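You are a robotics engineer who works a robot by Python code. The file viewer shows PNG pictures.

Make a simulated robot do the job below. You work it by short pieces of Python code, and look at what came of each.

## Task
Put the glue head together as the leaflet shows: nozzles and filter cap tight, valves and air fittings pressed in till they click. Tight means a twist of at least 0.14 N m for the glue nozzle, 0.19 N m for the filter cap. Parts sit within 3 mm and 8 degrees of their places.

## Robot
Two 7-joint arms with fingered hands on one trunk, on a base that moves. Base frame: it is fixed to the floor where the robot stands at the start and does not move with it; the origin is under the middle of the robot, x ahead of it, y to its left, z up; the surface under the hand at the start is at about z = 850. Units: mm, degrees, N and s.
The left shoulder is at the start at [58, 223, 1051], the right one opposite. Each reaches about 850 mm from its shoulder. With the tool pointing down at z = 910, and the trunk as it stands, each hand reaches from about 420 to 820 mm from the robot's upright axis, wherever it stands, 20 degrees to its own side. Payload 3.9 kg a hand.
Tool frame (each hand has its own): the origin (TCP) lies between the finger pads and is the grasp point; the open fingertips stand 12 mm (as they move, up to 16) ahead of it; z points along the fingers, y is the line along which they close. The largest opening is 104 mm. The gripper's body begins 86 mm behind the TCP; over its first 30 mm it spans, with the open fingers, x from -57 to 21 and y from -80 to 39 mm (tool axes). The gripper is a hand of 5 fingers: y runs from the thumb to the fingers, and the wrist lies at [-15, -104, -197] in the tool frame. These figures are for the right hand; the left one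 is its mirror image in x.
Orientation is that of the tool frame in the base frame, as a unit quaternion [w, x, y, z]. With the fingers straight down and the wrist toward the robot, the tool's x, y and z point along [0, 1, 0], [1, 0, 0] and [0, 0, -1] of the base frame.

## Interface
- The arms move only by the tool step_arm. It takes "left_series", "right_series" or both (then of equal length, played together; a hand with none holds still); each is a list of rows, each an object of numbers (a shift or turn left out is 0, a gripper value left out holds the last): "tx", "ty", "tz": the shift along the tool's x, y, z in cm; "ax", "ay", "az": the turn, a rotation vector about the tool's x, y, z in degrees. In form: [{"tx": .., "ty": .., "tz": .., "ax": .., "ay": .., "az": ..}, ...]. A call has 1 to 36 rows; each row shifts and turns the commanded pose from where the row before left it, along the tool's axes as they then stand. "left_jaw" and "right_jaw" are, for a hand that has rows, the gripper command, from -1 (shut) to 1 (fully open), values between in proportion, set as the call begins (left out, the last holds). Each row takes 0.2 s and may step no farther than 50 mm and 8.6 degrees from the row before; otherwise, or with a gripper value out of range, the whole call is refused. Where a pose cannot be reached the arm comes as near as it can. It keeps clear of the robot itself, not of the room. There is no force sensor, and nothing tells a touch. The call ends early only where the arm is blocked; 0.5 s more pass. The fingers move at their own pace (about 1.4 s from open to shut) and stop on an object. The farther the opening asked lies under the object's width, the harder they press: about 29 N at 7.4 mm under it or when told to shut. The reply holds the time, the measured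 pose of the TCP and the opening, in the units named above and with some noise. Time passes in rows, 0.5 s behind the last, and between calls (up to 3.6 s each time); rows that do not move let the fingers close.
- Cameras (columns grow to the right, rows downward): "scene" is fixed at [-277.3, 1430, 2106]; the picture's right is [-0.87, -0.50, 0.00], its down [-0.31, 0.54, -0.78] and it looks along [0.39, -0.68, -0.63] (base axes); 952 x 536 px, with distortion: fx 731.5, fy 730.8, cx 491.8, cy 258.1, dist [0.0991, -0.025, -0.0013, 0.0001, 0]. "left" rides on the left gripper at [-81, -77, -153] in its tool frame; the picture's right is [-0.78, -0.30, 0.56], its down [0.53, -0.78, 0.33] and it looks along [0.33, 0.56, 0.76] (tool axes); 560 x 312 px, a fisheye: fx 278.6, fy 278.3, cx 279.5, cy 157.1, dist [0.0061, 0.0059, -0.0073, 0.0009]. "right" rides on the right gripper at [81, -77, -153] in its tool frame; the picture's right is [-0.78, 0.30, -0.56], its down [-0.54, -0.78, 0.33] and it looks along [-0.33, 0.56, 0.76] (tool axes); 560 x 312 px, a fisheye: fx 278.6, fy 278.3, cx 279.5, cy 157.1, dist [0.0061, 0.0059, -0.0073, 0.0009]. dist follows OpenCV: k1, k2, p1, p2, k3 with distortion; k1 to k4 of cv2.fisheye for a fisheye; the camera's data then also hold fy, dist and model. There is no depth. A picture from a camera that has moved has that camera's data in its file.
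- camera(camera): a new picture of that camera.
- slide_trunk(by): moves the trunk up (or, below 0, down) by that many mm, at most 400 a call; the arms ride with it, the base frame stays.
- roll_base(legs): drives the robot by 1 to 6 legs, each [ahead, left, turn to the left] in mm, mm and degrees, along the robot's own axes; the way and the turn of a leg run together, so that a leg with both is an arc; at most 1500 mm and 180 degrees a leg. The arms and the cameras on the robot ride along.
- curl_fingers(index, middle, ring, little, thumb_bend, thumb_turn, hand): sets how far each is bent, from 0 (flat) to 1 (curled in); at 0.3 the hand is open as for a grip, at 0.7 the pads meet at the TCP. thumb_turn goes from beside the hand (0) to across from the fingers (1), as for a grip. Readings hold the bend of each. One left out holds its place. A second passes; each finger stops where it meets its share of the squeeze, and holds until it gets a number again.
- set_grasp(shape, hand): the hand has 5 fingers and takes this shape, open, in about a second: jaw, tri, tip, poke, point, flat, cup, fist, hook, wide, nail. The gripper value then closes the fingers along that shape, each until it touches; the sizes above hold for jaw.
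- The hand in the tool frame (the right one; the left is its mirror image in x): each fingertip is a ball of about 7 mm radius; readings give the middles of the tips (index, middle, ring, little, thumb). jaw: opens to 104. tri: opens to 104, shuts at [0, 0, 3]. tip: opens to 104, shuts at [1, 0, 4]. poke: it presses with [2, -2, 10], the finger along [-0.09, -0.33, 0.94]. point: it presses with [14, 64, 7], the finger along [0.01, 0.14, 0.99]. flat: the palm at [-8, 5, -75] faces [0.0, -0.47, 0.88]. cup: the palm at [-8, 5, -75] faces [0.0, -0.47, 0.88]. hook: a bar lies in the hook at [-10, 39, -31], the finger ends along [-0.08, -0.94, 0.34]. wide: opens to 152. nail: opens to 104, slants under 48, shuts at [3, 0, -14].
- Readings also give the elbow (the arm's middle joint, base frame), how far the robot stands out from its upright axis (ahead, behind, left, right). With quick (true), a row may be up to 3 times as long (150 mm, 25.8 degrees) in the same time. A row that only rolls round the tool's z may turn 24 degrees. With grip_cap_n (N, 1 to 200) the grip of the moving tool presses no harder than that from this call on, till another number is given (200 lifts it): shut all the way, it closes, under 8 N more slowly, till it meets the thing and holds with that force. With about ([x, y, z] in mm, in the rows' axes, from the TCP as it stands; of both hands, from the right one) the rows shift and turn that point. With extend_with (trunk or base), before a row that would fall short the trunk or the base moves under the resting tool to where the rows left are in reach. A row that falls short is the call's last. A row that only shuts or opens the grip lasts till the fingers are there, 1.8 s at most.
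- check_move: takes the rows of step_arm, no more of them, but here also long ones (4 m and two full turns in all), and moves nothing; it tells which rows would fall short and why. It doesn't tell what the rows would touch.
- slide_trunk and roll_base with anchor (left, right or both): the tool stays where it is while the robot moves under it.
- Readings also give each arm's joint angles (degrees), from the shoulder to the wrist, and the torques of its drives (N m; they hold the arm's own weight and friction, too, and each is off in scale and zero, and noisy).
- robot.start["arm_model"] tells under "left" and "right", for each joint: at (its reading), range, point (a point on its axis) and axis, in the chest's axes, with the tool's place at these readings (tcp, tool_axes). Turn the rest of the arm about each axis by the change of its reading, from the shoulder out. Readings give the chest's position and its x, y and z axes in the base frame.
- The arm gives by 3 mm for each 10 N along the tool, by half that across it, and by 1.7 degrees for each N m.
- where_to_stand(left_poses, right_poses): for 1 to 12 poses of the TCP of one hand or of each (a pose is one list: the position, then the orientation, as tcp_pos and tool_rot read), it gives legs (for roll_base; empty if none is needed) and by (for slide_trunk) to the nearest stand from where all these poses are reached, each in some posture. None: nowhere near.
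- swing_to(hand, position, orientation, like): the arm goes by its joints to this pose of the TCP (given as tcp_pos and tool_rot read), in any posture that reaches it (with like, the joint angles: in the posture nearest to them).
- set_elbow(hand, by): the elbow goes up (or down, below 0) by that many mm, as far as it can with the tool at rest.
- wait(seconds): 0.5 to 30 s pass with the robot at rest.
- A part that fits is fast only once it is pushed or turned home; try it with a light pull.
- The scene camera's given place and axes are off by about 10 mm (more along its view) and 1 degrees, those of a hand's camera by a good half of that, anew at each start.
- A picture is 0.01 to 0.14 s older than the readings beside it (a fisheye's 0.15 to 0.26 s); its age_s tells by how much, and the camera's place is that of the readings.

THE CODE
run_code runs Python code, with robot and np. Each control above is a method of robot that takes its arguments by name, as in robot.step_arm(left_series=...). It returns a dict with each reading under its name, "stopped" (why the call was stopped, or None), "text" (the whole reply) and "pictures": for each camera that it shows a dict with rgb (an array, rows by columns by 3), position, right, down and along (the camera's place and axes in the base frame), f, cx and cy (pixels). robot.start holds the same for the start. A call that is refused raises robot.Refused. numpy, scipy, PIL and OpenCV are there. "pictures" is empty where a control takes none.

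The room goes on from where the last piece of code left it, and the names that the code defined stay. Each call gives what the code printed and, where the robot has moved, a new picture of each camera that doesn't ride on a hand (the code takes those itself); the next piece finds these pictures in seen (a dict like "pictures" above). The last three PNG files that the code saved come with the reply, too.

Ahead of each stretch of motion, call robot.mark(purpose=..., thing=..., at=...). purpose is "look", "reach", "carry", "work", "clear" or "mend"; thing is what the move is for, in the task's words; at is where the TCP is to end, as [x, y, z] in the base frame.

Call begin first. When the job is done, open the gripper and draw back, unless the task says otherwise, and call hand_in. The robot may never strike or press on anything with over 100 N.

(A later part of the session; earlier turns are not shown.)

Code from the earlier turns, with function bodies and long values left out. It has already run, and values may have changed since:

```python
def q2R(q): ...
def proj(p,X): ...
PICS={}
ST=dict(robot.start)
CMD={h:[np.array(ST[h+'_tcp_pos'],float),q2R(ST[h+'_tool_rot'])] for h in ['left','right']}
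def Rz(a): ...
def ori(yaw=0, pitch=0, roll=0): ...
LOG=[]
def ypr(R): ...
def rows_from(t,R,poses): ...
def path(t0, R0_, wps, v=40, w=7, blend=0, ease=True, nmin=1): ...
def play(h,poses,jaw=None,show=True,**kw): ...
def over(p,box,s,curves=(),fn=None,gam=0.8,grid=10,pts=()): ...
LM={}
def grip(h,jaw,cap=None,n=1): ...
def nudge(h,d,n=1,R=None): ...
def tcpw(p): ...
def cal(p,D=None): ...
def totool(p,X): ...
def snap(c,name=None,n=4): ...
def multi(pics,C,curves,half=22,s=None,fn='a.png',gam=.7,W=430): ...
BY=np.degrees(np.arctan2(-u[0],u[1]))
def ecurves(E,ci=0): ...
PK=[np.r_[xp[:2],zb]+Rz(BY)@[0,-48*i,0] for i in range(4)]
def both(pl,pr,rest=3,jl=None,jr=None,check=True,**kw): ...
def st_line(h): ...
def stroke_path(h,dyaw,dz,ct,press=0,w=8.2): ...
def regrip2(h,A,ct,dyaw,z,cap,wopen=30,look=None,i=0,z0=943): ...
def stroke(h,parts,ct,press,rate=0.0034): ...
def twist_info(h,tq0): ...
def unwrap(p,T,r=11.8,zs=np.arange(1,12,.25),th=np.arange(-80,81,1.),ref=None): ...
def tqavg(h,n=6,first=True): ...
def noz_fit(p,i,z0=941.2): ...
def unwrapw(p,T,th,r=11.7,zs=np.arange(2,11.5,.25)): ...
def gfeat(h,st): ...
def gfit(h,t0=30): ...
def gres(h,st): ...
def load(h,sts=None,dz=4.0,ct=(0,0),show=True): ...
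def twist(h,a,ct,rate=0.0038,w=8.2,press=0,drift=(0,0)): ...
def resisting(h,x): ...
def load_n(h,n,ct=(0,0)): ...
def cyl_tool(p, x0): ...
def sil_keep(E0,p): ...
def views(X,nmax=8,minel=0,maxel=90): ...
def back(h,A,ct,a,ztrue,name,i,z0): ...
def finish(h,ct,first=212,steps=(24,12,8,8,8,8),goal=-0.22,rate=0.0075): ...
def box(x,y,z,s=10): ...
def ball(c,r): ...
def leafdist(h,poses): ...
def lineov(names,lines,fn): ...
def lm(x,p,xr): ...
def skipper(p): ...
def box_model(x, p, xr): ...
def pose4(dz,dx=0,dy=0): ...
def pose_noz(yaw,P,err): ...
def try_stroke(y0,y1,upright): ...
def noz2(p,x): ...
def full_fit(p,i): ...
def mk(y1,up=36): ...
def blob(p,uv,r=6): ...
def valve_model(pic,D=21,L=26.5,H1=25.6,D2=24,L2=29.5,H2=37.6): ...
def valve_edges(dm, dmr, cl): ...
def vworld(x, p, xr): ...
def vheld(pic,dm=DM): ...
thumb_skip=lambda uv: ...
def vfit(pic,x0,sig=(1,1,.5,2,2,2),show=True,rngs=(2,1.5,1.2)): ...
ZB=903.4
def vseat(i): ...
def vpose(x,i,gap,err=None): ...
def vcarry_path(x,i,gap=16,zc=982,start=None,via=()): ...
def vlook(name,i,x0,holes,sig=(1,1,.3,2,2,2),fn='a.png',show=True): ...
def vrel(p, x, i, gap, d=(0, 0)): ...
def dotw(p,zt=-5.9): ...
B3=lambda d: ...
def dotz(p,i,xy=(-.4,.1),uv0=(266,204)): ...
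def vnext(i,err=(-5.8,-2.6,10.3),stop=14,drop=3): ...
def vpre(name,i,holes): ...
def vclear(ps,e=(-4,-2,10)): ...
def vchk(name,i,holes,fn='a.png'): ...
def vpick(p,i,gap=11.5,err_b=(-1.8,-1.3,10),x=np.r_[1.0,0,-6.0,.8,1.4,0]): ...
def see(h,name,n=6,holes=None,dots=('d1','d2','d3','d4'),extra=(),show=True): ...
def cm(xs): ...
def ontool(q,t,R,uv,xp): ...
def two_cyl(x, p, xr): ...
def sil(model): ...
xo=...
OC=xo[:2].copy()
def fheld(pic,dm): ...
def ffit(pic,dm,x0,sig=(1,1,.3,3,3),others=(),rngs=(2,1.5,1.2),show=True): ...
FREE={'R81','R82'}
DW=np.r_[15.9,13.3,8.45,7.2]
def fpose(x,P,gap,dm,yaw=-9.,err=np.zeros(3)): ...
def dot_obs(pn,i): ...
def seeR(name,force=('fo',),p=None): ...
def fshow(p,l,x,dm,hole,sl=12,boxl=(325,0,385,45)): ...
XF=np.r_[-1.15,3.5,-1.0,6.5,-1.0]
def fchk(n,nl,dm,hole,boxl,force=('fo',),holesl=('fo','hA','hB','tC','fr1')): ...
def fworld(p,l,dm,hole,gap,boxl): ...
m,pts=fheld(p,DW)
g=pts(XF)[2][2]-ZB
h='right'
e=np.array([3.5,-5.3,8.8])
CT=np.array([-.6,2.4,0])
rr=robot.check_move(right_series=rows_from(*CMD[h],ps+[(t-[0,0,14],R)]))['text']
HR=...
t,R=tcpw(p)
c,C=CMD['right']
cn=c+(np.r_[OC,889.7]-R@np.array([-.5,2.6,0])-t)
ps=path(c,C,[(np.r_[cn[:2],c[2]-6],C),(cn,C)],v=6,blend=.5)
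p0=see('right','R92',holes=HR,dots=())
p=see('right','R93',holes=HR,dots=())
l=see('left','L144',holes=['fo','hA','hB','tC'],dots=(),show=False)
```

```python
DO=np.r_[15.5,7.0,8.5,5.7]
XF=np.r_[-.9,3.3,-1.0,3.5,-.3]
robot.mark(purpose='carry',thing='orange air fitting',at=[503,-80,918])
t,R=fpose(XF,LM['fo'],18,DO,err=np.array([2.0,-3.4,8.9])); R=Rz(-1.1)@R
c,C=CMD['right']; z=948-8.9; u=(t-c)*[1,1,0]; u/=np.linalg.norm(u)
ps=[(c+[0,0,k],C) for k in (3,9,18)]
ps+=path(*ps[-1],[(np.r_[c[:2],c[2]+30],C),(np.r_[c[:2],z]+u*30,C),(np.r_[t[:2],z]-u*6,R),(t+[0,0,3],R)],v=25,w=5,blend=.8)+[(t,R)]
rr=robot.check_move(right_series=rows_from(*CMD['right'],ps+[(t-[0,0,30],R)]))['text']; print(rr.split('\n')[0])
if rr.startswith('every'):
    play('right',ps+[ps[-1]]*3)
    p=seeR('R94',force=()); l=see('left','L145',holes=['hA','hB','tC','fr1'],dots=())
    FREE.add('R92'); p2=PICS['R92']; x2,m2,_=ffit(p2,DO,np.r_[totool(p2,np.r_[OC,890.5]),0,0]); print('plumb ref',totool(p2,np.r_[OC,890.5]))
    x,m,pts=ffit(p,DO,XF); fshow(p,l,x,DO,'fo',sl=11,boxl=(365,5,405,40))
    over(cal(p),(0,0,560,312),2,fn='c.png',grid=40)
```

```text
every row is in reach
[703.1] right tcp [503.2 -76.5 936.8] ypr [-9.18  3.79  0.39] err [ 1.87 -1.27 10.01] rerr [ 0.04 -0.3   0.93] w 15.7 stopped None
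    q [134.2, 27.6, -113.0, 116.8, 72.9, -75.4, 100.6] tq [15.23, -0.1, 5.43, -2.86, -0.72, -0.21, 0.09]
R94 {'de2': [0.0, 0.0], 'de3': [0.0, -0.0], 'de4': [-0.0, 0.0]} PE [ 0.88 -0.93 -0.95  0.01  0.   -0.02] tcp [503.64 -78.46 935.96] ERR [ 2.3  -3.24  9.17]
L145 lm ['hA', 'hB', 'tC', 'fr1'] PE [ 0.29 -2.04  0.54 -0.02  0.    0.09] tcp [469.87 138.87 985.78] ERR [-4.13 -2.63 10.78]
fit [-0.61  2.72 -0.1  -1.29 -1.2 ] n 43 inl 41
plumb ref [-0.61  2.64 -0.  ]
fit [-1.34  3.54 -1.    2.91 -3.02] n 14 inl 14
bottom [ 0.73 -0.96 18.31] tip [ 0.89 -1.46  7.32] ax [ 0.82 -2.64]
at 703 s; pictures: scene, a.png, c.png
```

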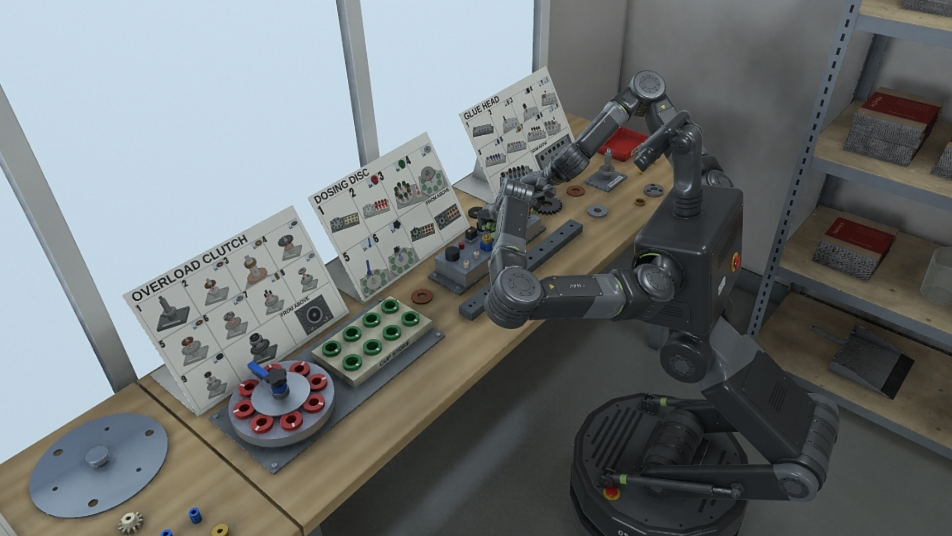

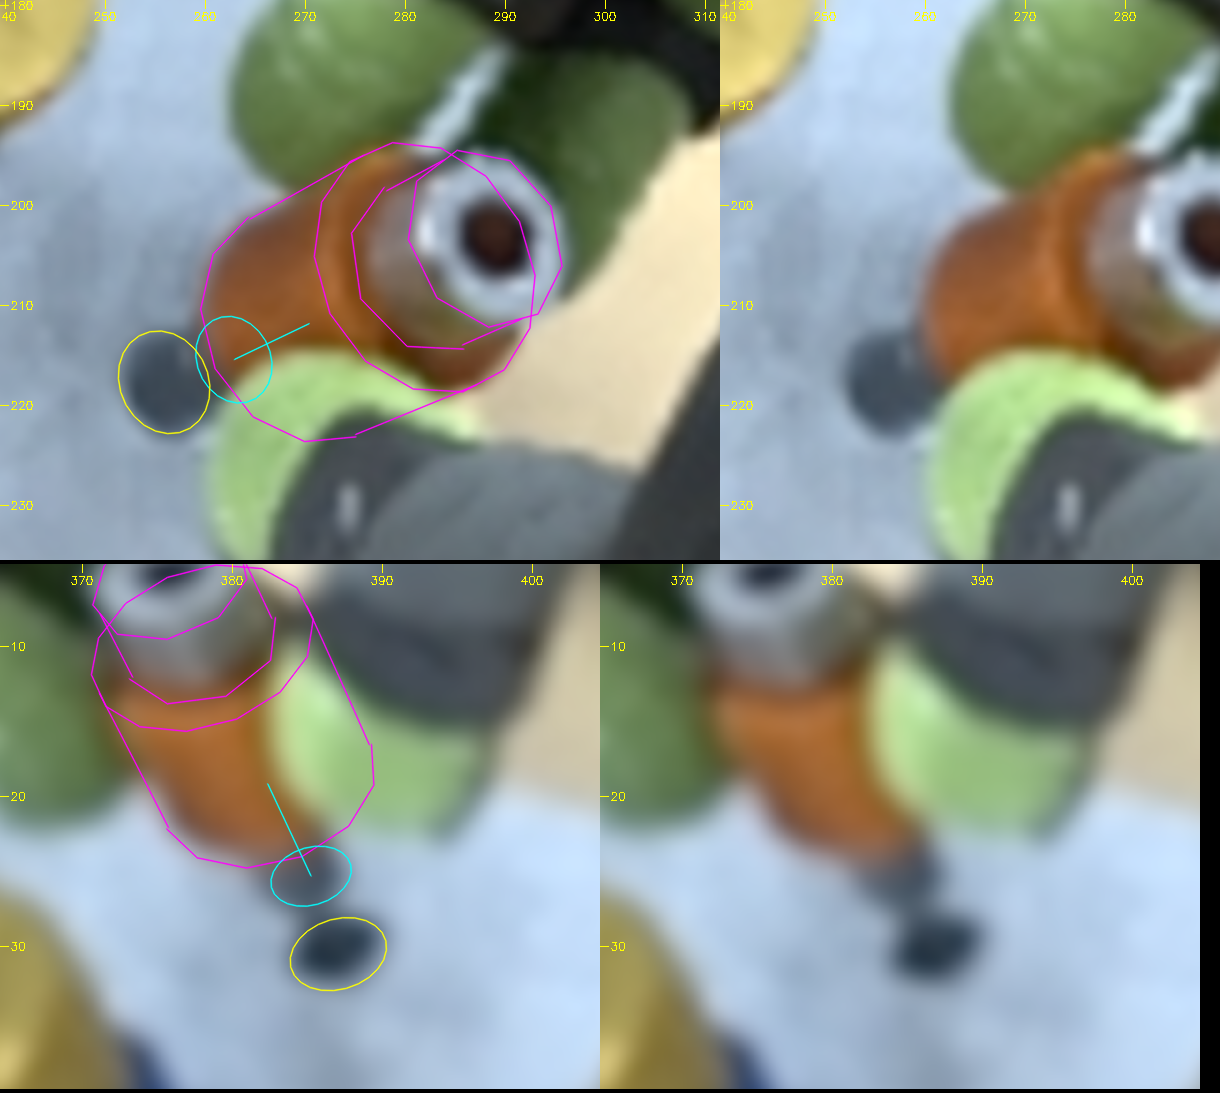

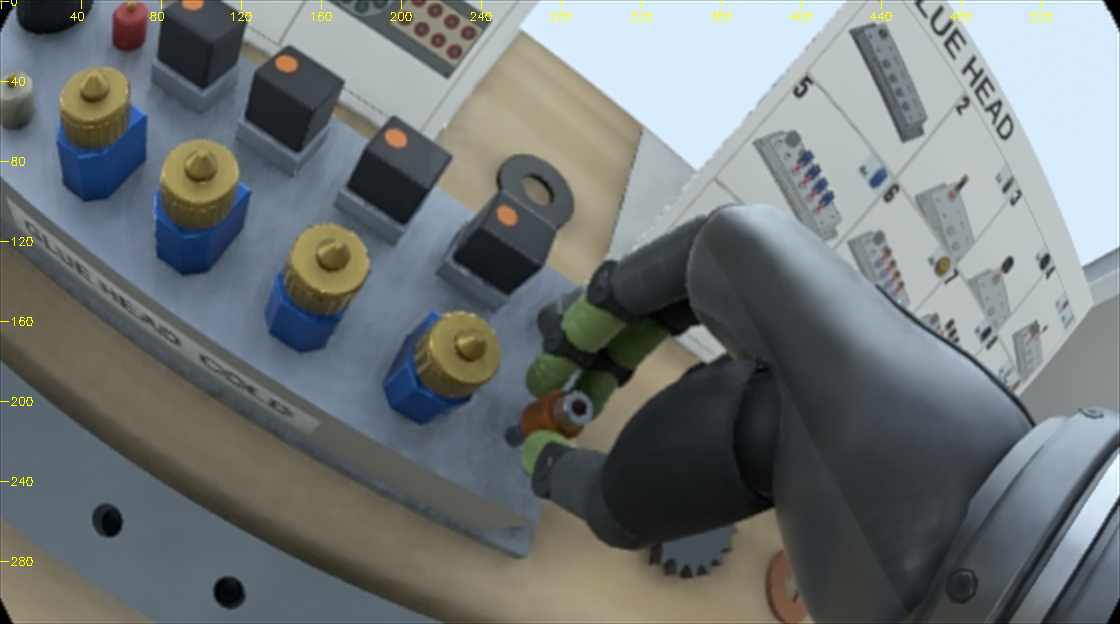

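```python
XF=np.r_[-1.3,3.45,-1.0,4.0,-1.8]
c,C=CMD['right']; ps=[(c+B3([-.4,.6,-z]),C) for z in (2.5,5.5,8,10.5,12.5)]
play('right',ps+[ps[-1]]*2,show=False)
HL=['hA','hB','tC','fr1']
p=seeR('R95',force=()); l=see('left','L146',holes=HL,dots=(),show=False); load('right'); st_line('right')
m,pts=fheld(p,DO); B=pts(XF)[2]; print('bottom without slip',Rz(-BY)@(B-LM['fo']))
fworld(p,l,DO,'fo',B[2]-ZB,(365,5,405,40))
```

```text
R95 {'de2': [0.0, -0.0], 'de3': [0.0, -0.1], 'de4': [-0.0, 0.1]} PE [-0.5  -0.01 -0.64  0.02 -0.   -0.03] tcp [503.45 -78.12 924.63] ERR [ 2.42 -3.55 10.34]
   t 704.6 yaw -9 F_tool [ 0.1 -0.3  2.9] Mz 0.059 +- 0.057 thumb [-0.6, -11.2, 1.7]
[704.6] yaw -10 lag 0.93 err [ 2.2 -2.6 10.2] w 14.5 tips [[8.3, 12.6, 2.7], [-8.5, 12.8, 3.4], [-0.6, -11.2, 1.7]] tq [13.33, -0.79, 4.58, -2.52, -0.38, -0.07, -0.03] None
bottom without slip [ 0.14 -0.28  6.97]
at 705 s; pictures: scene, a.png
```

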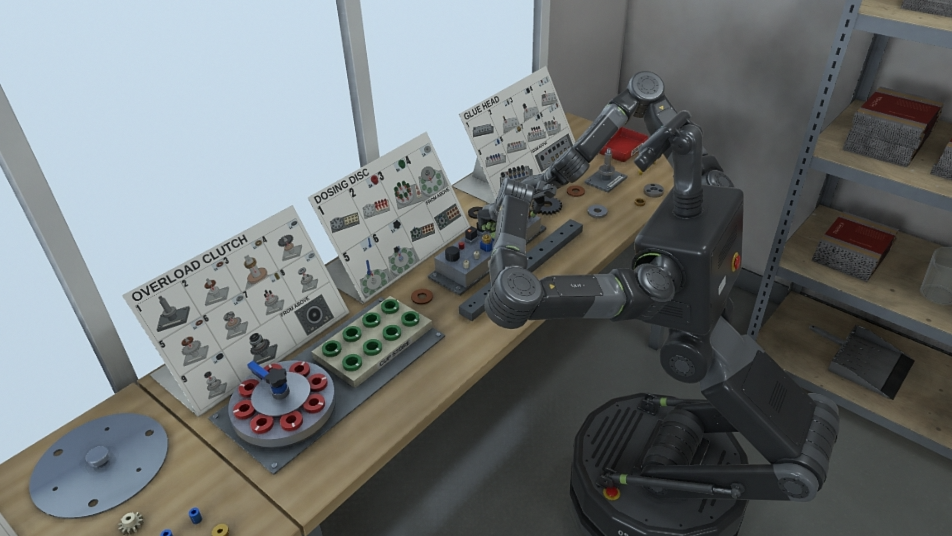

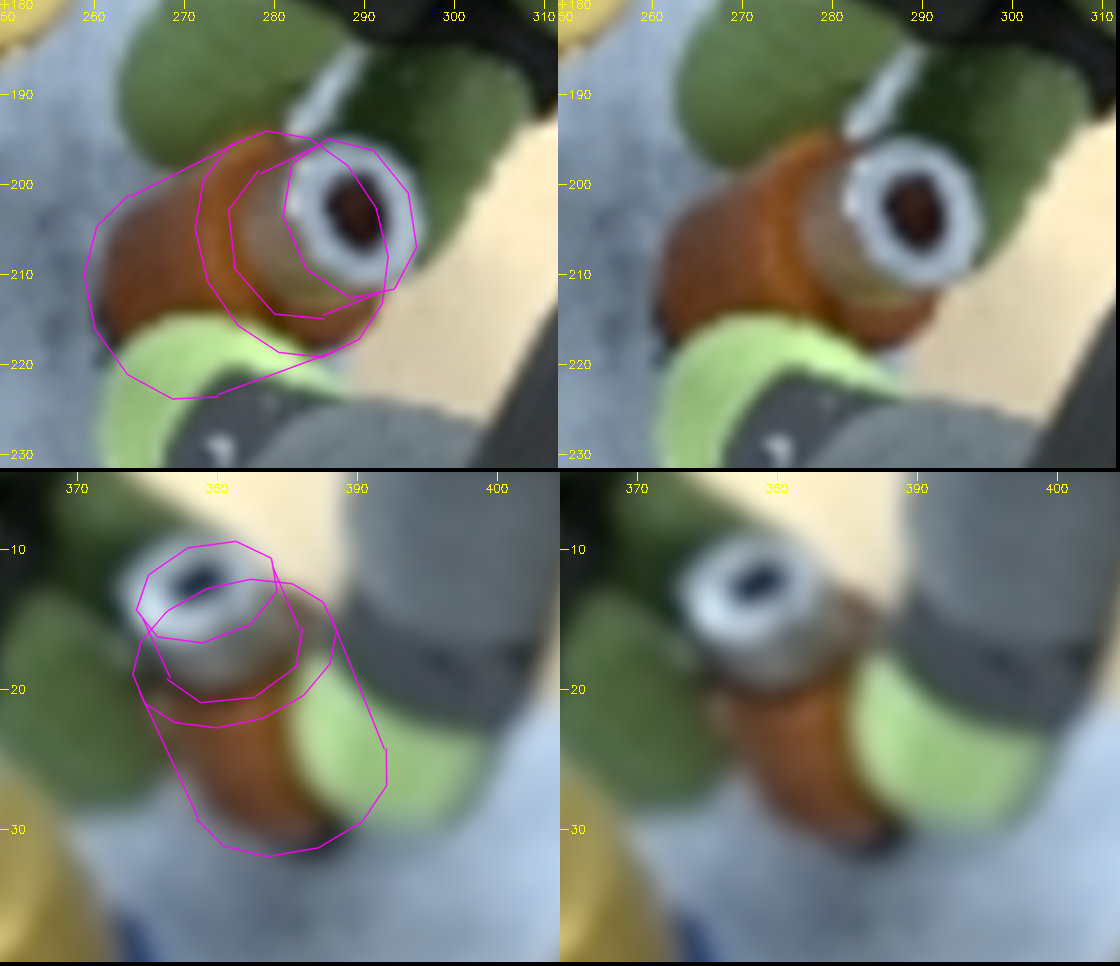

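```python
robot.mark(purpose='work',thing='orange air fitting',at=[503,-78,917])
c,C=CMD['right']; ps=[(c+B3([-.2,0,-z]),C) for z in (2.5,6,9.5,12.5,15)]
play('right',ps+[ps[-1]]*2,show=False)
p=seeR('R96',force=()); l=see('left','L147',holes=HL,dots=(),show=False); load('right'); st_line('right')
m,pts=fheld(p,DO); B=pts(XF)[2]; print('bottom without slip',Rz(-BY)@(B-LM['fo']))
fworld(p,l,DO,'fo',0,(365,5,405,40))
```

```text
R96 {'de2': [0.0, -0.0], 'de3': [-0.0, -0.1], 'de4': [-0.0, 0.1]} PE [-0.44 -0.69  0.07  0.03 -0.01 -0.03] tcp [503.25 -78.02 916.23] ERR [ 2.42 -3.48 16.93]
   t 706.1 yaw -9 F_tool [ 1.2 -1.4 12.9] Mz 0.021 +- 0.057 thumb [-0.9, -10.1, 0.6]
[706.1] yaw -10 lag 0.94 err [ 2.8 -2.5 17.1] w 14.6 tips [[8.3, 12.6, 2.7], [-8.5, 12.8, 3.4], [-0.9, -10.1, 0.6]] tq [8.78, -1.67, 1.94, -1.06, 0.83, 0.34, -0.07] None
bottom without slip [-0.   -0.17 -1.42]
at 706 s; pictures: scene, a.png
```

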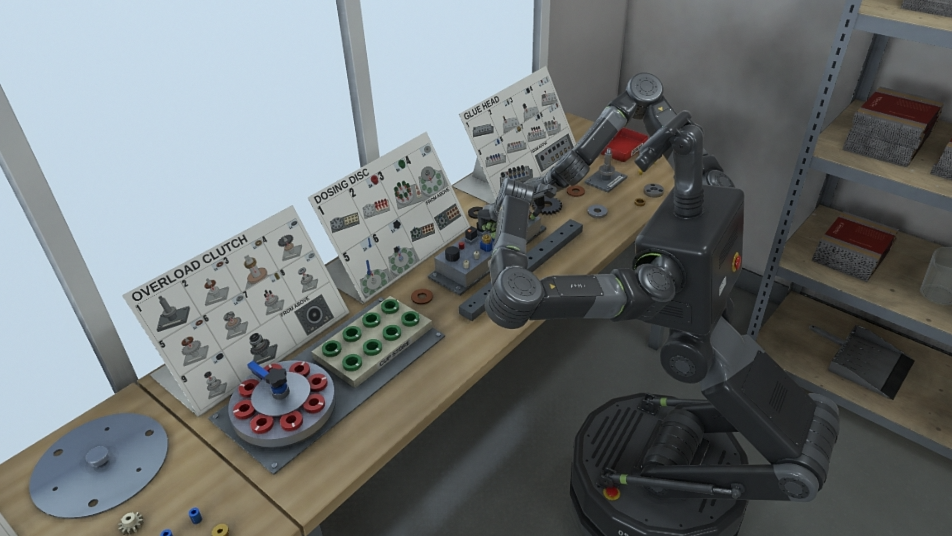

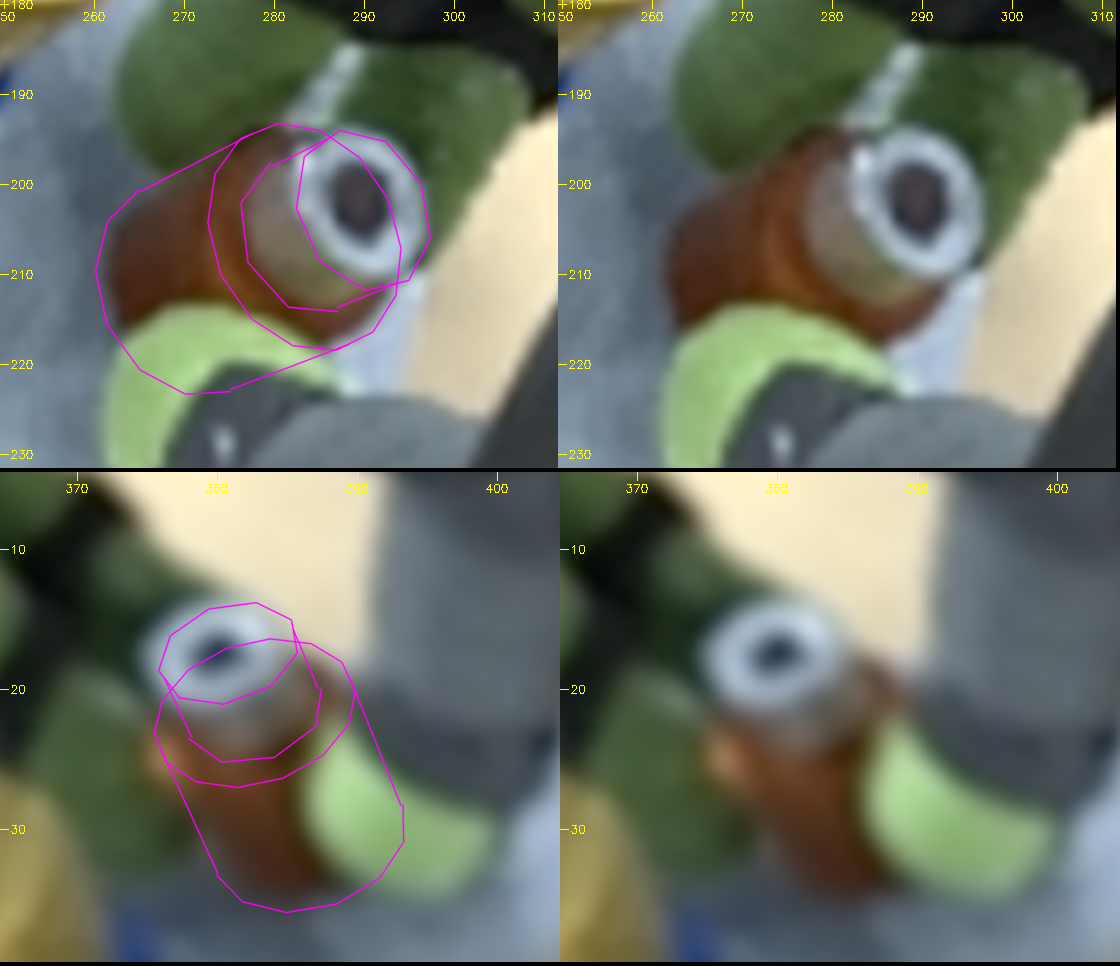

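```python
ps=nudge('right',[0,0,12.5],3); play('right',ps+[ps[-1]]*2,show=False)
p=seeR('R97',force=()); l=see('left','L148',holes=HL,dots=(),show=False); load('right'); st_line('right')
m,pts=fheld(p,DO); B=pts(XF)[2]; print('bottom without slip',Rz(-BY)@(B-LM['fo']))
fworld(p,l,DO,'fo',0,(365,5,405,40))
```

```text
R97 {'de2': [0.0, 0.0], 'de3': [0.0, -0.1], 'de4': [-0.0, 0.1]} PE [ 0.26 -0.52 -0.12  0.01  0.   -0.01] tcp [503.7  -78.31 917.46] ERR [ 2.86 -3.76  5.67]
   t 707.2 yaw -9 F_tool [ 1.6 -0.2 -5.9] Mz -0.04 +- 0.057 thumb [0.0, -11.1, 2.2]
[707.2] yaw -10 lag 1.09 err [ 1.6 -2.7  6.2] w 12.9 tips [[8.9, 13.0, 3.5], [-8.5, 12.8, 3.4], [0.0, -11.1, 2.2]] tq [17.5, 0.15, 7.5, -2.98, -1.38, 0.11, 0.2] None
bottom without slip [ 0.35 -0.42 -0.21]
at 707 s; pictures: scene, a.png
```

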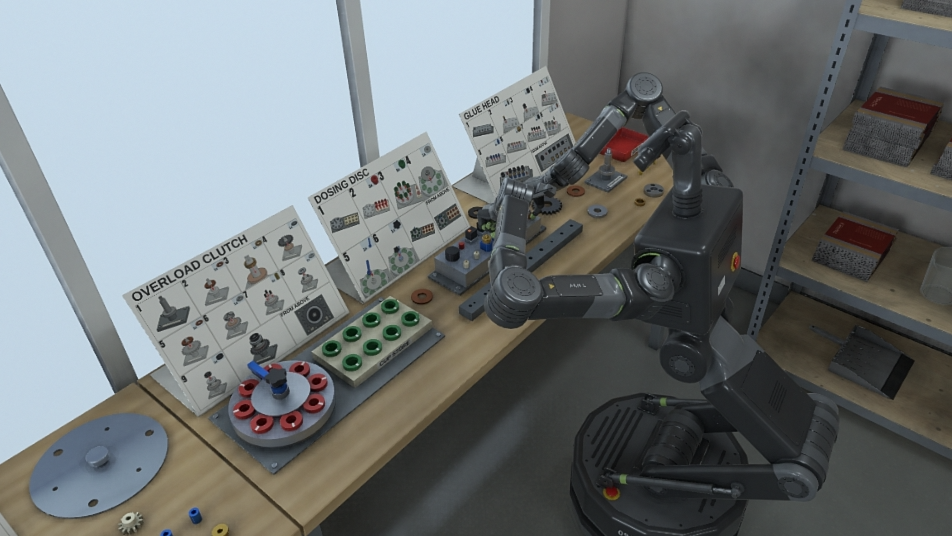

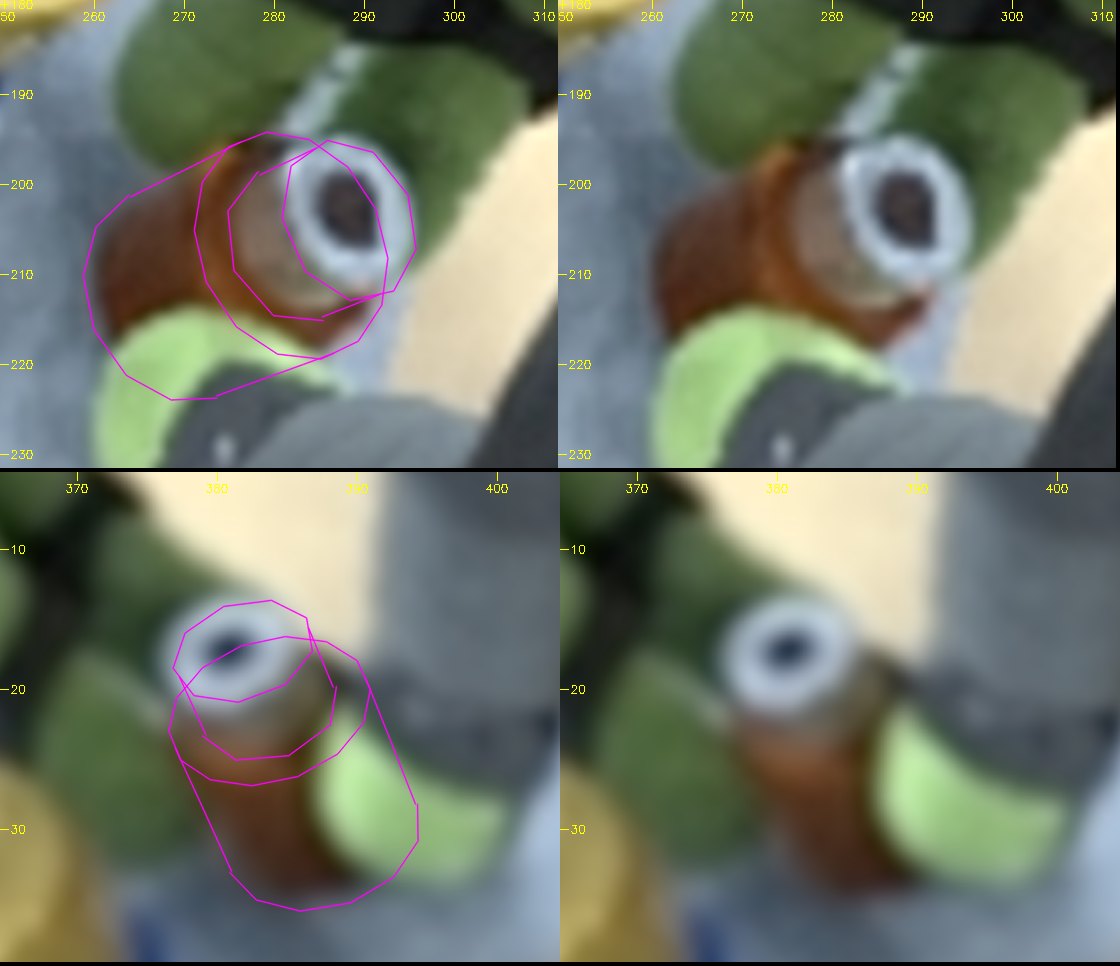

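```python
print(len(LOG))
for i in range(4):
    P=np.array(PK[i])[:2]; print('--- nozzle',i+1)
    for s in LOG:
        for h in ('left','right'):
            t=np.array(s[h+'_tcp_pos'],float)
            if np.linalg.norm(t[:2]-P)<9 and 935<t[2]<944.5 and s[h+'_width']<21 and s['time']>330:
                x=load(h,[s],show=False); R=q2R(s[h+'_tool_rot'])
                if abs(x[5])>0.10: print(h,s['time'],'yaw %.0f'%ypr(R)[0],'z %.1f'%t[2],'w',s[h+'_width'],'Mz %.3f'%x[5],'F',(R.T@x[:3]).round(1))
```

```text
313
--- nozzle 1
left 334.0 yaw -19 z 942.0 w 14.9 Mz -0.148 F [-1.5  1.5 -1.7]
left 335.0 yaw -23 z 941.5 w 14.6 Mz -0.167 F [-2.2  2.  -2. ]
left 341.5 yaw -41 z 940.5 w 13.5 Mz -0.180 F [ 0.4  0.4 -1. ]
left 342.0 yaw -41 z 940.5 w 13.6 Mz -0.172 F [0.8 0.2 0. ]
left 342.5 yaw -41 z 940.5 w 13.6 Mz -0.173 F [1.2 0.6 0.2]
left 343.0 yaw -41 z 940.6 w 13.3 Mz -0.132 F [0.7 0.8 0.4]
left 343.6 yaw -41 z 940.0 w 13.2 Mz -0.205 F [ 1.9  0.6 -1. ]
left 344.7 yaw -41 z 940.7 w 13.4 Mz -0.127 F [ 1.7  0.2 -1.8]
left 352.6 yaw -61 z 938.0 w 12.3 Mz -0.178 F [-8.1 -1.3  1.4]
left 353.1 yaw -61 z 938.3 w 12.9 Mz -0.164 F [-4.8  0.4  1.1]
right 434.5 yaw -35 z 940.4 w 16.5 Mz -0.177 F [-3.5 -0.3  1.8]
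right 435.0 yaw -35 z 940.4 w 16.2 Mz -0.144 F [-3.2  0.   1.6]
right 435.9 yaw -42 z 940.5 w 16.9 Mz -0.152 F [-1.5  0.8  1.7]
right 437.2 yaw -51 z 941.1 w 15.4 Mz -0.263 F [-2.9  1.5  0.7]
right 437.7 yaw -51 z 941.1 w 15.3 Mz -0.160 F [-2.9  1.7  0.8]
right 438.2 yaw -51 z 941.1 w 15.6 Mz -0.119 F [-2.9  1.6  0.7]
right 438.7 yaw -51 z 941.1 w 15.6 Mz -0.135 F [-3.1  1.5  1.1]
--- nozzle 2
left 511.1 yaw -125 z 940.1 w 14.9 Mz -0.146 F [ 1.7 -1.   3.4]
left 512.5 yaw -133 z 940.1 w 15.3 Mz -0.210 F [ 2.5 -2.4  2.8]
left 513.0 yaw -133 z 940.0 w 15.3 Mz -0.133 F [ 2.4 -2.2  3.1]
left 514.0 yaw -141 z 939.3 w 15.4 Mz -0.173 F [ 1.8 -0.8  3.3]
left 514.5 yaw -141 z 939.3 w 15.0 Mz -0.233 F [ 1.2 -1.1  3.2]
left 515.4 yaw -150 z 939.3 w 14.2 Mz -0.199 F [-2.8 -1.7  3.1]
left 515.9 yaw -150 z 939.2 w 14.3 Mz -0.224 F [-3.5 -1.9  2.9]
--- nozzle 3
right 599.4 yaw -78 z 943.2 w 16.4 Mz -0.139 F [-4.2  0.5 -3.3]
right 599.9 yaw -78 z 943.2 w 16.4 Mz -0.172 F [-3.4  0.5 -2.5]
right 600.9 yaw -86 z 943.4 w 16.3 Mz -0.237 F [-2.6  1.  -1.6]
right 601.4 yaw -86 z 943.4 w 16.3 Mz -0.180 F [-2.5  0.7 -2. ]
right 602.4 yaw -94 z 943.4 w 15.5 Mz -0.125 F [-2.4  0.2  0.4]
right 602.9 yaw -94 z 943.5 w 15.5 Mz -0.195 F [-2.8  0.  -1.3]
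right 604.0 yaw -102 z 943.5 w 15.4 Mz -0.201 F [-2.6  0.7  0.4]
right 604.5 yaw -102 z 943.5 w 15.4 Mz -0.157 F [-3.2  0.2 -0.2]
right 605.6 yaw -109 z 943.7 w 15.5 Mz -0.279 F [-1.1  0.2 -0.5]
right 606.1 yaw -109 z 943.7 w 15.8 Mz -0.242 F [-0.6  1.5 -1.1]
right 606.7 yaw -110 z 943.1 w 15.8 Mz -0.208 F [-1.2  1.7  4.1]
--- nozzle 4
right 422.0 yaw -74 z 941.1 w 15.4 Mz -0.208 F [-2.1  2.  -2.5]
right 423.4 yaw -80 z 941.0 w 15.3 Mz -0.267 F [-1.4  2.6 -2.4]
right 423.9 yaw -81 z 941.0 w 15.3 Mz -0.229 F [-1.2  2.3 -2.7]
right 424.9 yaw -87 z 941.1 w 15.3 Mz -0.261 F [-0.9  3.1 -1.6]
right 425.4 yaw -87 z 941.2 w 15.3 Mz -0.222 F [-1.   3.2 -2.4]
at 707 s; pictures: none, as the robot has not moved
```

```python
prev={'left':None,'right':None}
for s in LOG:
    for h in ('left','right'):
        t=np.array(s[h+'_tcp_pos'],float); q7=s[h+'_joint angles'][6]
        for i in range(4):
            P=np.array(PK[i])[:2]
            if np.linalg.norm(t[:2]-P)<9 and 935<t[2]<952 and 255<s['time']<520:
                x=load(h,[s],show=False); R=q2R(s[h+'_tool_rot'])
                print(i+1,h[0],s['time'],'yaw %.0f'%ypr(R)[0],'z %.1f'%t[2],'w',s[h+'_width'],'Mz %.3f'%x[5],'tq7',s[h+'_joint torques'][6],'r7 %.2f'%gres(h,s)[6])
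```

```text
1 l 259.7 yaw 120 z 950.8 w 14.5 Mz -0.022 tq7 -0.03 r7 -0.01
1 l 260.6 yaw 120 z 947.1 w 14.3 Mz 0.014 tq7 0.01 r7 0.03
1 l 261.0 yaw 120 z 945.3 w 14.3 Mz 0.037 tq7 0.03 r7 0.05
1 l 261.5 yaw 120 z 945.0 w 14.8 Mz -0.091 tq7 -0.11 r7 -0.09
1 l 268.4 yaw -130 z 943.3 w 15.2 Mz 0.001 tq7 0.05 r7 0.07
1 l 274.0 yaw 120 z 943.2 w 28.4 Mz -0.113 tq7 -0.1 r7 -0.08
1 l 275.2 yaw 120 z 943.3 w 14.8 Mz -0.052 tq7 -0.06 r7 -0.04
1 l 279.2 yaw -5 z 943.7 w 14.6 Mz -0.026 tq7 -0.03 r7 -0.01
1 l 283.2 yaw -130 z 944.3 w 14.7 Mz 0.013 tq7 0.05 r7 0.07
1 l 284.8 yaw -130 z 942.4 w 30.2 Mz -0.000 tq7 -0.02 r7 -0.00
1 l 289.8 yaw 120 z 945.0 w 30.2 Mz 0.066 tq7 0.04 r7 0.06
1 l 290.3 yaw 120 z 945.3 w 30.2 Mz -0.019 tq7 -0.02 r7 -0.00
1 l 291.5 yaw 120 z 943.2 w 16.1 Mz 0.007 tq7 0.02 r7 0.04
1 l 292.5 yaw 120 z 942.7 w 16.9 Mz 0.070 tq7 -0.01 r7 0.01
1 l 296.3 yaw -5 z 942.0 w 16.7 Mz 0.004 tq7 0.0 r7 0.02
1 l 300.2 yaw -130 z 941.2 w 15.6 Mz -0.039 tq7 0.0 r7 0.02
1 l 301.1 yaw -130 z 943.7 w 23.6 Mz 0.071 tq7 0.05 r7 0.07
1 l 305.8 yaw 120 z 944.1 w 29.7 Mz 0.025 tq7 -0.02 r7 -0.00
1 l 306.9 yaw 120 z 943.6 w 17.7 Mz 0.006 tq7 -0.02 r7 -0.00
1 l 311.5 yaw -5 z 942.4 w 15.7 Mz 0.034 tq7 0.01 r7 0.03
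1 l 315.4 yaw -130 z 940.9 w 15.0 Mz 0.072 tq7 0.12 r7 0.14
1 l 322.0 yaw 120 z 944.6 w 31.0 Mz -0.077 tq7 -0.07 r7 -0.05
1 l 323.3 yaw 120 z 944.7 w 15.0 Mz 0.001 tq7 -0.01 r7 0.01
1 l 327.3 yaw -4 z 942.5 w 9.3 Mz -0.124 tq7 0.26 r7 0.28
1 l 329.1 yaw -5 z 942.7 w 32.1 Mz -0.009 tq7 -0.04 r7 -0.02
1 l 329.6 yaw -5 z 942.5 w 32.1 Mz -0.016 tq7 -0.03 r7 -0.01
1 l 332.0 yaw -5 z 941.6 w 15.6 Mz 0.086 tq7 0.09 r7 0.11
1 l 333.1 yaw -13 z 941.8 w 15.7 Mz 0.007 tq7 0.09 r7 0.11
1 l 334.0 yaw -19 z 942.0 w 14.9 Mz -0.148 tq7 -0.05 r7 -0.03
1 l 335.0 yaw -23 z 941.5 w 14.6 Mz -0.167 tq7 -0.03 r7 -0.01
1 l 337.4 yaw -24 z 942.7 w 38.1 Mz 0.027 tq7 0.0 r7 0.02
1 l 338.1 yaw -24 z 940.5 w 28.5 Mz -0.017 tq7 -0.05 r7 -0.03
1 l 339.3 yaw -24 z 940.4 w 16.9 Mz -0.039 tq7 -0.06 r7 -0.04
1 l 340.7 yaw -35 z 940.6 w 13.2 Mz -0.057 tq7 -0.03 r7 -0.01
1 l 341.5 yaw -41 z 940.5 w 13.5 Mz -0.180 tq7 -0.17 r7 -0.15
1 l 342.0 yaw -41 z 940.5 w 13.6 Mz -0.172 tq7 -0.19 r7 -0.17
1 l 342.5 yaw -41 z 940.5 w 13.6 Mz -0.173 tq7 -0.2 r7 -0.18
1 l 343.0 yaw -41 z 940.6 w 13.3 Mz -0.132 tq7 -0.15 r7 -0.13
1 l 343.6 yaw -41 z 940.0 w 13.2 Mz -0.205 tq7 -0.24 r7 -0.22
1 l 344.2 yaw -41 z 940.6 w 13.2 Mz -0.024 tq7 -0.09 r7 -0.07
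1 l 344.7 yaw -41 z 940.7 w 13.4 Mz -0.127 tq7 -0.17 r7 -0.15
1 l 346.4 yaw -42 z 941.2 w 39.9 Mz -0.068 tq7 -0.08 r7 -0.06
1 l 346.9 yaw -42 z 941.2 w 39.9 Mz -0.045 tq7 -0.06 r7 -0.04
1 l 347.4 yaw -42 z 941.2 w 39.9 Mz -0.023 tq7 -0.04 r7 -0.02
1 l 347.9 yaw -42 z 941.2 w 39.9 Mz 0.009 tq7 -0.01 r7 0.01
1 l 348.5 yaw -42 z 941.2 w 39.9 Mz 0.021 tq7 0.0 r7 0.02
1 l 349.3 yaw -42 z 938.3 w 27.3 Mz 0.001 tq7 -0.02 r7 0.00
1 l 350.7 yaw -41 z 939.9 w 13.5 Mz 0.099 tq7 0.11 r7 0.13
1 l 352.0 yaw -62 z 939.0 w 13.1 Mz -0.076 tq7 0.04 r7 0.06
1 l 352.6 yaw -61 z 938.0 w 12.3 Mz -0.178 tq7 0.12 r7 0.14
1 l 353.1 yaw -61 z 938.3 w 12.9 Mz -0.164 tq7 0.03 r7 0.05
1 l 354.9 yaw -62 z 937.3 w 38.4 Mz -0.036 tq7 -0.06 r7 -0.04
1 l 355.4 yaw -62 z 937.3 w 38.4 Mz -0.014 tq7 -0.03 r7 -0.01
1 l 355.9 yaw -62 z 937.3 w 38.4 Mz 0.014 tq7 -0.01 r7 0.01
4 r 363.4 yaw 170 z 946.0 w 15.4 Mz 0.001 tq7 0.04 r7 -0.00
4 r 364.4 yaw 170 z 944.4 w 15.5 Mz -0.046 tq7 0.03 r7 -0.01
4 r 372.1 yaw -110 z 941.8 w 15.9 Mz -0.013 tq7 0.08 r7 0.04
4 r 374.1 yaw -109 z 945.2 w 31.7 Mz -0.003 tq7 0.05 r7 0.01
4 r 379.1 yaw 171 z 944.3 w 31.9 Mz -0.026 tq7 0.05 r7 0.01
4 r 380.3 yaw 171 z 944.0 w 19.5 Mz -0.004 tq7 0.04 r7 -0.00
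4 r 388.0 yaw -109 z 942.4 w 17.3 Mz 0.044 tq7 0.02 r7 -0.02
4 r 394.6 yaw 171 z 945.0 w 32.0 Mz -0.096 tq7 0.11 r7 0.07
4 r 395.2 yaw 171 z 942.6 w 32.0 Mz -0.015 tq7 0.05 r7 0.01
4 r 396.7 yaw 171 z 942.5 w 17.9 Mz 0.016 tq7 0.0 r7 -0.04
4 r 405.1 yaw -109 z 941.8 w 16.9 Mz -0.015 tq7 0.09 r7 0.05
4 r 411.8 yaw 171 z 942.2 w 31.7 Mz 0.031 tq7 0.03 r7 -0.01
4 r 412.4 yaw 171 z 942.0 w 31.7 Mz -0.079 tq7 0.11 r7 0.07
4 r 413.6 yaw 171 z 941.9 w 18.4 Mz 0.038 tq7 0.0 r7 -0.04
4 r 418.5 yaw 1 z 942.0 w 17.5 Mz -0.027 tq7 -0.01 r7 -0.05
4 r 420.3 yaw -39 z 942.2 w 16.6 Mz -0.012 tq7 -0.06 r7 -0.10
4 r 422.0 yaw -74 z 941.1 w 15.4 Mz -0.208 tq7 0.17 r7 0.13
4 r 422.5 yaw -74 z 941.1 w 15.4 Mz -0.059 tq7 0.1 r7 0.06
4 r 423.4 yaw -80 z 941.0 w 15.3 Mz -0.267 tq7 0.25 r7 0.21
4 r 423.9 yaw -81 z 941.0 w 15.3 Mz -0.229 tq7 0.23 r7 0.19
4 r 424.9 yaw -87 z 941.1 w 15.3 Mz -0.261 tq7 0.28 r7 0.24
4 r 425.4 yaw -87 z 941.2 w 15.3 Mz -0.222 tq7 0.24 r7 0.20
4 r 427.2 yaw -88 z 942.1 w 36.2 Mz -0.026 tq7 0.07 r7 0.03
1 r 431.1 yaw -21 z 943.2 w 36.2 Mz -0.090 tq7 0.12 r7 0.08
1 r 431.8 yaw -21 z 940.9 w 28.9 Mz -0.074 tq7 0.11 r7 0.07
1 r 433.2 yaw -21 z 940.8 w 17.5 Mz -0.085 tq7 0.1 r7 0.06
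1 r 434.5 yaw -35 z 940.4 w 16.5 Mz -0.177 tq7 0.03 r7 -0.01
1 r 435.0 yaw -35 z 940.4 w 16.2 Mz -0.144 tq7 0.02 r7 -0.02
1 r 435.9 yaw -42 z 940.5 w 16.9 Mz -0.152 tq7 0.1 r7 0.06
1 r 436.4 yaw -42 z 940.6 w 16.0 Mz -0.087 tq7 0.05 r7 0.01
1 r 437.2 yaw -51 z 941.1 w 15.4 Mz -0.263 tq7 0.15 r7 0.11
1 r 437.7 yaw -51 z 941.1 w 15.3 Mz -0.160 tq7 0.07 r7 0.03
1 r 438.2 yaw -51 z 941.1 w 15.6 Mz -0.119 tq7 0.04 r7 -0.00
1 r 438.7 yaw -51 z 941.1 w 15.6 Mz -0.135 tq7 0.04 r7 -0.00
1 r 440.3 yaw -51 z 940.2 w 37.1 Mz 0.022 tq7 0.02 r7 -0.02
1 r 440.8 yaw -51 z 940.3 w 37.1 Mz 0.019 tq7 0.02 r7 -0.02
1 r 441.3 yaw -51 z 940.3 w 37.1 Mz 0.009 tq7 0.03 r7 -0.01
2 l 452.8 yaw 122 z 947.5 w 15.4 Mz -0.032 tq7 -0.04 r7 -0.02
2 l 454.0 yaw 122 z 943.0 w 16.4 Mz -0.037 tq7 -0.03 r7 -0.01
2 l 461.7 yaw -158 z 942.6 w 15.6 Mz -0.085 tq7 -0.06 r7 -0.04
2 l 468.4 yaw 123 z 946.4 w 31.5 Mz 0.050 tq7 0.02 r7 0.04
2 l 469.6 yaw 123 z 946.4 w 18.3 Mz 0.041 tq7 0.03 r7 0.05
2 l 477.7 yaw -157 z 944.7 w 17.1 Mz 0.058 tq7 0.01 r7 0.03
2 l 484.6 yaw 123 z 945.0 w 29.0 Mz -0.079 tq7 -0.07 r7 -0.05
2 l 486.0 yaw 123 z 944.5 w 17.5 Mz -0.035 tq7 -0.03 r7 -0.01
2 l 493.7 yaw -157 z 944.4 w 15.3 Mz 0.047 tq7 0.02 r7 0.04
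2 l 501.0 yaw 123 z 941.3 w 30.5 Mz 0.033 tq7 0.02 r7 0.04
2 l 501.4 yaw 123 z 940.3 w 30.5 Mz 0.007 tq7 0.0 r7 0.02
2 l 502.5 yaw 123 z 940.1 w 16.7 Mz 0.026 tq7 0.02 r7 0.04
2 l 508.5 yaw -89 z 940.8 w 14.0 Mz -0.072 tq7 -0.2 r7 -0.18
2 l 510.1 yaw -113 z 940.5 w 14.1 Mz -0.065 tq7 -0.19 r7 -0.17
2 l 511.1 yaw -125 z 940.1 w 14.9 Mz -0.146 tq7 -0.24 r7 -0.22
2 l 511.6 yaw -125 z 940.0 w 15.2 Mz -0.067 tq7 -0.14 r7 -0.12
2 l 512.5 yaw -133 z 940.1 w 15.3 Mz -0.210 tq7 -0.33 r7 -0.31
2 l 513.0 yaw -133 z 940.0 w 15.3 Mz -0.133 tq7 -0.27 r7 -0.25
2 l 514.0 yaw -141 z 939.3 w 15.4 Mz -0.173 tq7 -0.26 r7 -0.24
2 l 514.5 yaw -141 z 939.3 w 15.0 Mz -0.233 tq7 -0.29 r7 -0.27
2 l 515.4 yaw -150 z 939.3 w 14.2 Mz -0.199 tq7 -0.12 r7 -0.10
2 l 515.9 yaw -150 z 939.2 w 14.3 Mz -0.224 tq7 -0.11 r7 -0.09
2 l 517.4 yaw -150 z 938.2 w 31.8 Mz -0.027 tq7 -0.04 r7 -0.02
at 707 s; pictures: none, as the robot has not moved
```

```python
h='right'; c,C=CMD[h]; cl,CL=CMD['left']
up=[(c-[0,0,3],C)]*2+[(c+[0,0,z],C) for z in (0,8,20,36,54)]
prr=path(*up[-1],[(np.r_[c[:2]+[-15,-18],c[2]+74],C),(np.array([405,-195,1000.]),ori(-5))],v=30,w=6,blend=1)
pll=path(cl,CL,[(np.array([410,200,1000.]),ori(-15))],v=18,w=5)
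n=max(len(prr),len(pll))
rr=robot.check_move(right_series=rows_from(c,C,up+prr+[prr[-1]]*(n-len(prr))),left_series=rows_from(cl,CL,[(cl,CL)]*len(up)+pll+[pll[-1]]*(n-len(pll))))['text']; print(rr.split('\n')[0])
if rr.startswith('every'):
    robot.mark(purpose='clear',thing='orange air fitting',at=[408,-200,1008])
    play(h,up,jaw=30/52-1,show=False)
    both(pll,prr,jl=1,jr=1,check=False)
    p=see('right','R98',holes=['hA','hB','tC','bR1','bR2'],dots=()); l=see('left','L149',holes=['hA','hB','tC'],dots=())
    over(cal(p),(0,0,560,312),2,fn='a.png',grid=40); over(cal(l),(0,0,560,312),2,fn='b.png',grid=40)
    s=snap('scene','S27',n=8); qs=cal(s); uv=proj(qs,[540,50,910])[0]; over(qs,(uv[0]-100,uv[1]-62,uv[0]+100,uv[1]+62),6,fn='c.png',grid=20)
```

```text
every row is in reach
[711.2] left tcp [ 404.5  197.9 1009.6] ypr [-14.22   0.07   0.09] err [-5.5 -2.1  9.6] rerr [ 0.07 -0.09  0.78] w 102.8 stopped None
    q [135.3, 64.4, -93.2, 131.8, 90.5, -79.5, 55.6] tq [8.35, -4.45, 5.54, -3.48, -0.53, 0.32, -0.01]
[711.2] right tcp [ 407.7 -199.8 1008.5] ypr [-4.21  0.16  0.01] err [ 2.7 -4.8  8.5] rerr [-0.01 -0.16  0.79] w 98.0 stopped None
    q [149.0, 57.4, -108.3, 132.8, 88.5, -82.0, 77.9] tq [8.97, -5.7, 4.7, -3.79, -0.64, 0.07, 0.03]
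R98 {'hA': [-0.2, -0.2], 'hB': [0.0, -0.0], 'tC': [0.4, 0.3], 'bR1': [-0.6, 0.1], 'bR2': [-0.0, -0.2]} PE [ 0.96 -1.24 -0.91  0.06  0.02  0.05] tcp [ 410.14 -200.85 1007.08] ERR [ 5.14 -5.85  7.08]
L149 lm ['hA', 'hB', 'tC'] PE [-0.45 -1.07  0.47 -0.01  0.   -0.02] tcp [ 404.26  196.78 1010.56] ERR [-5.74 -3.22 10.56]
at 719 s; pictures: scene, a.png, b.png, c.png
```

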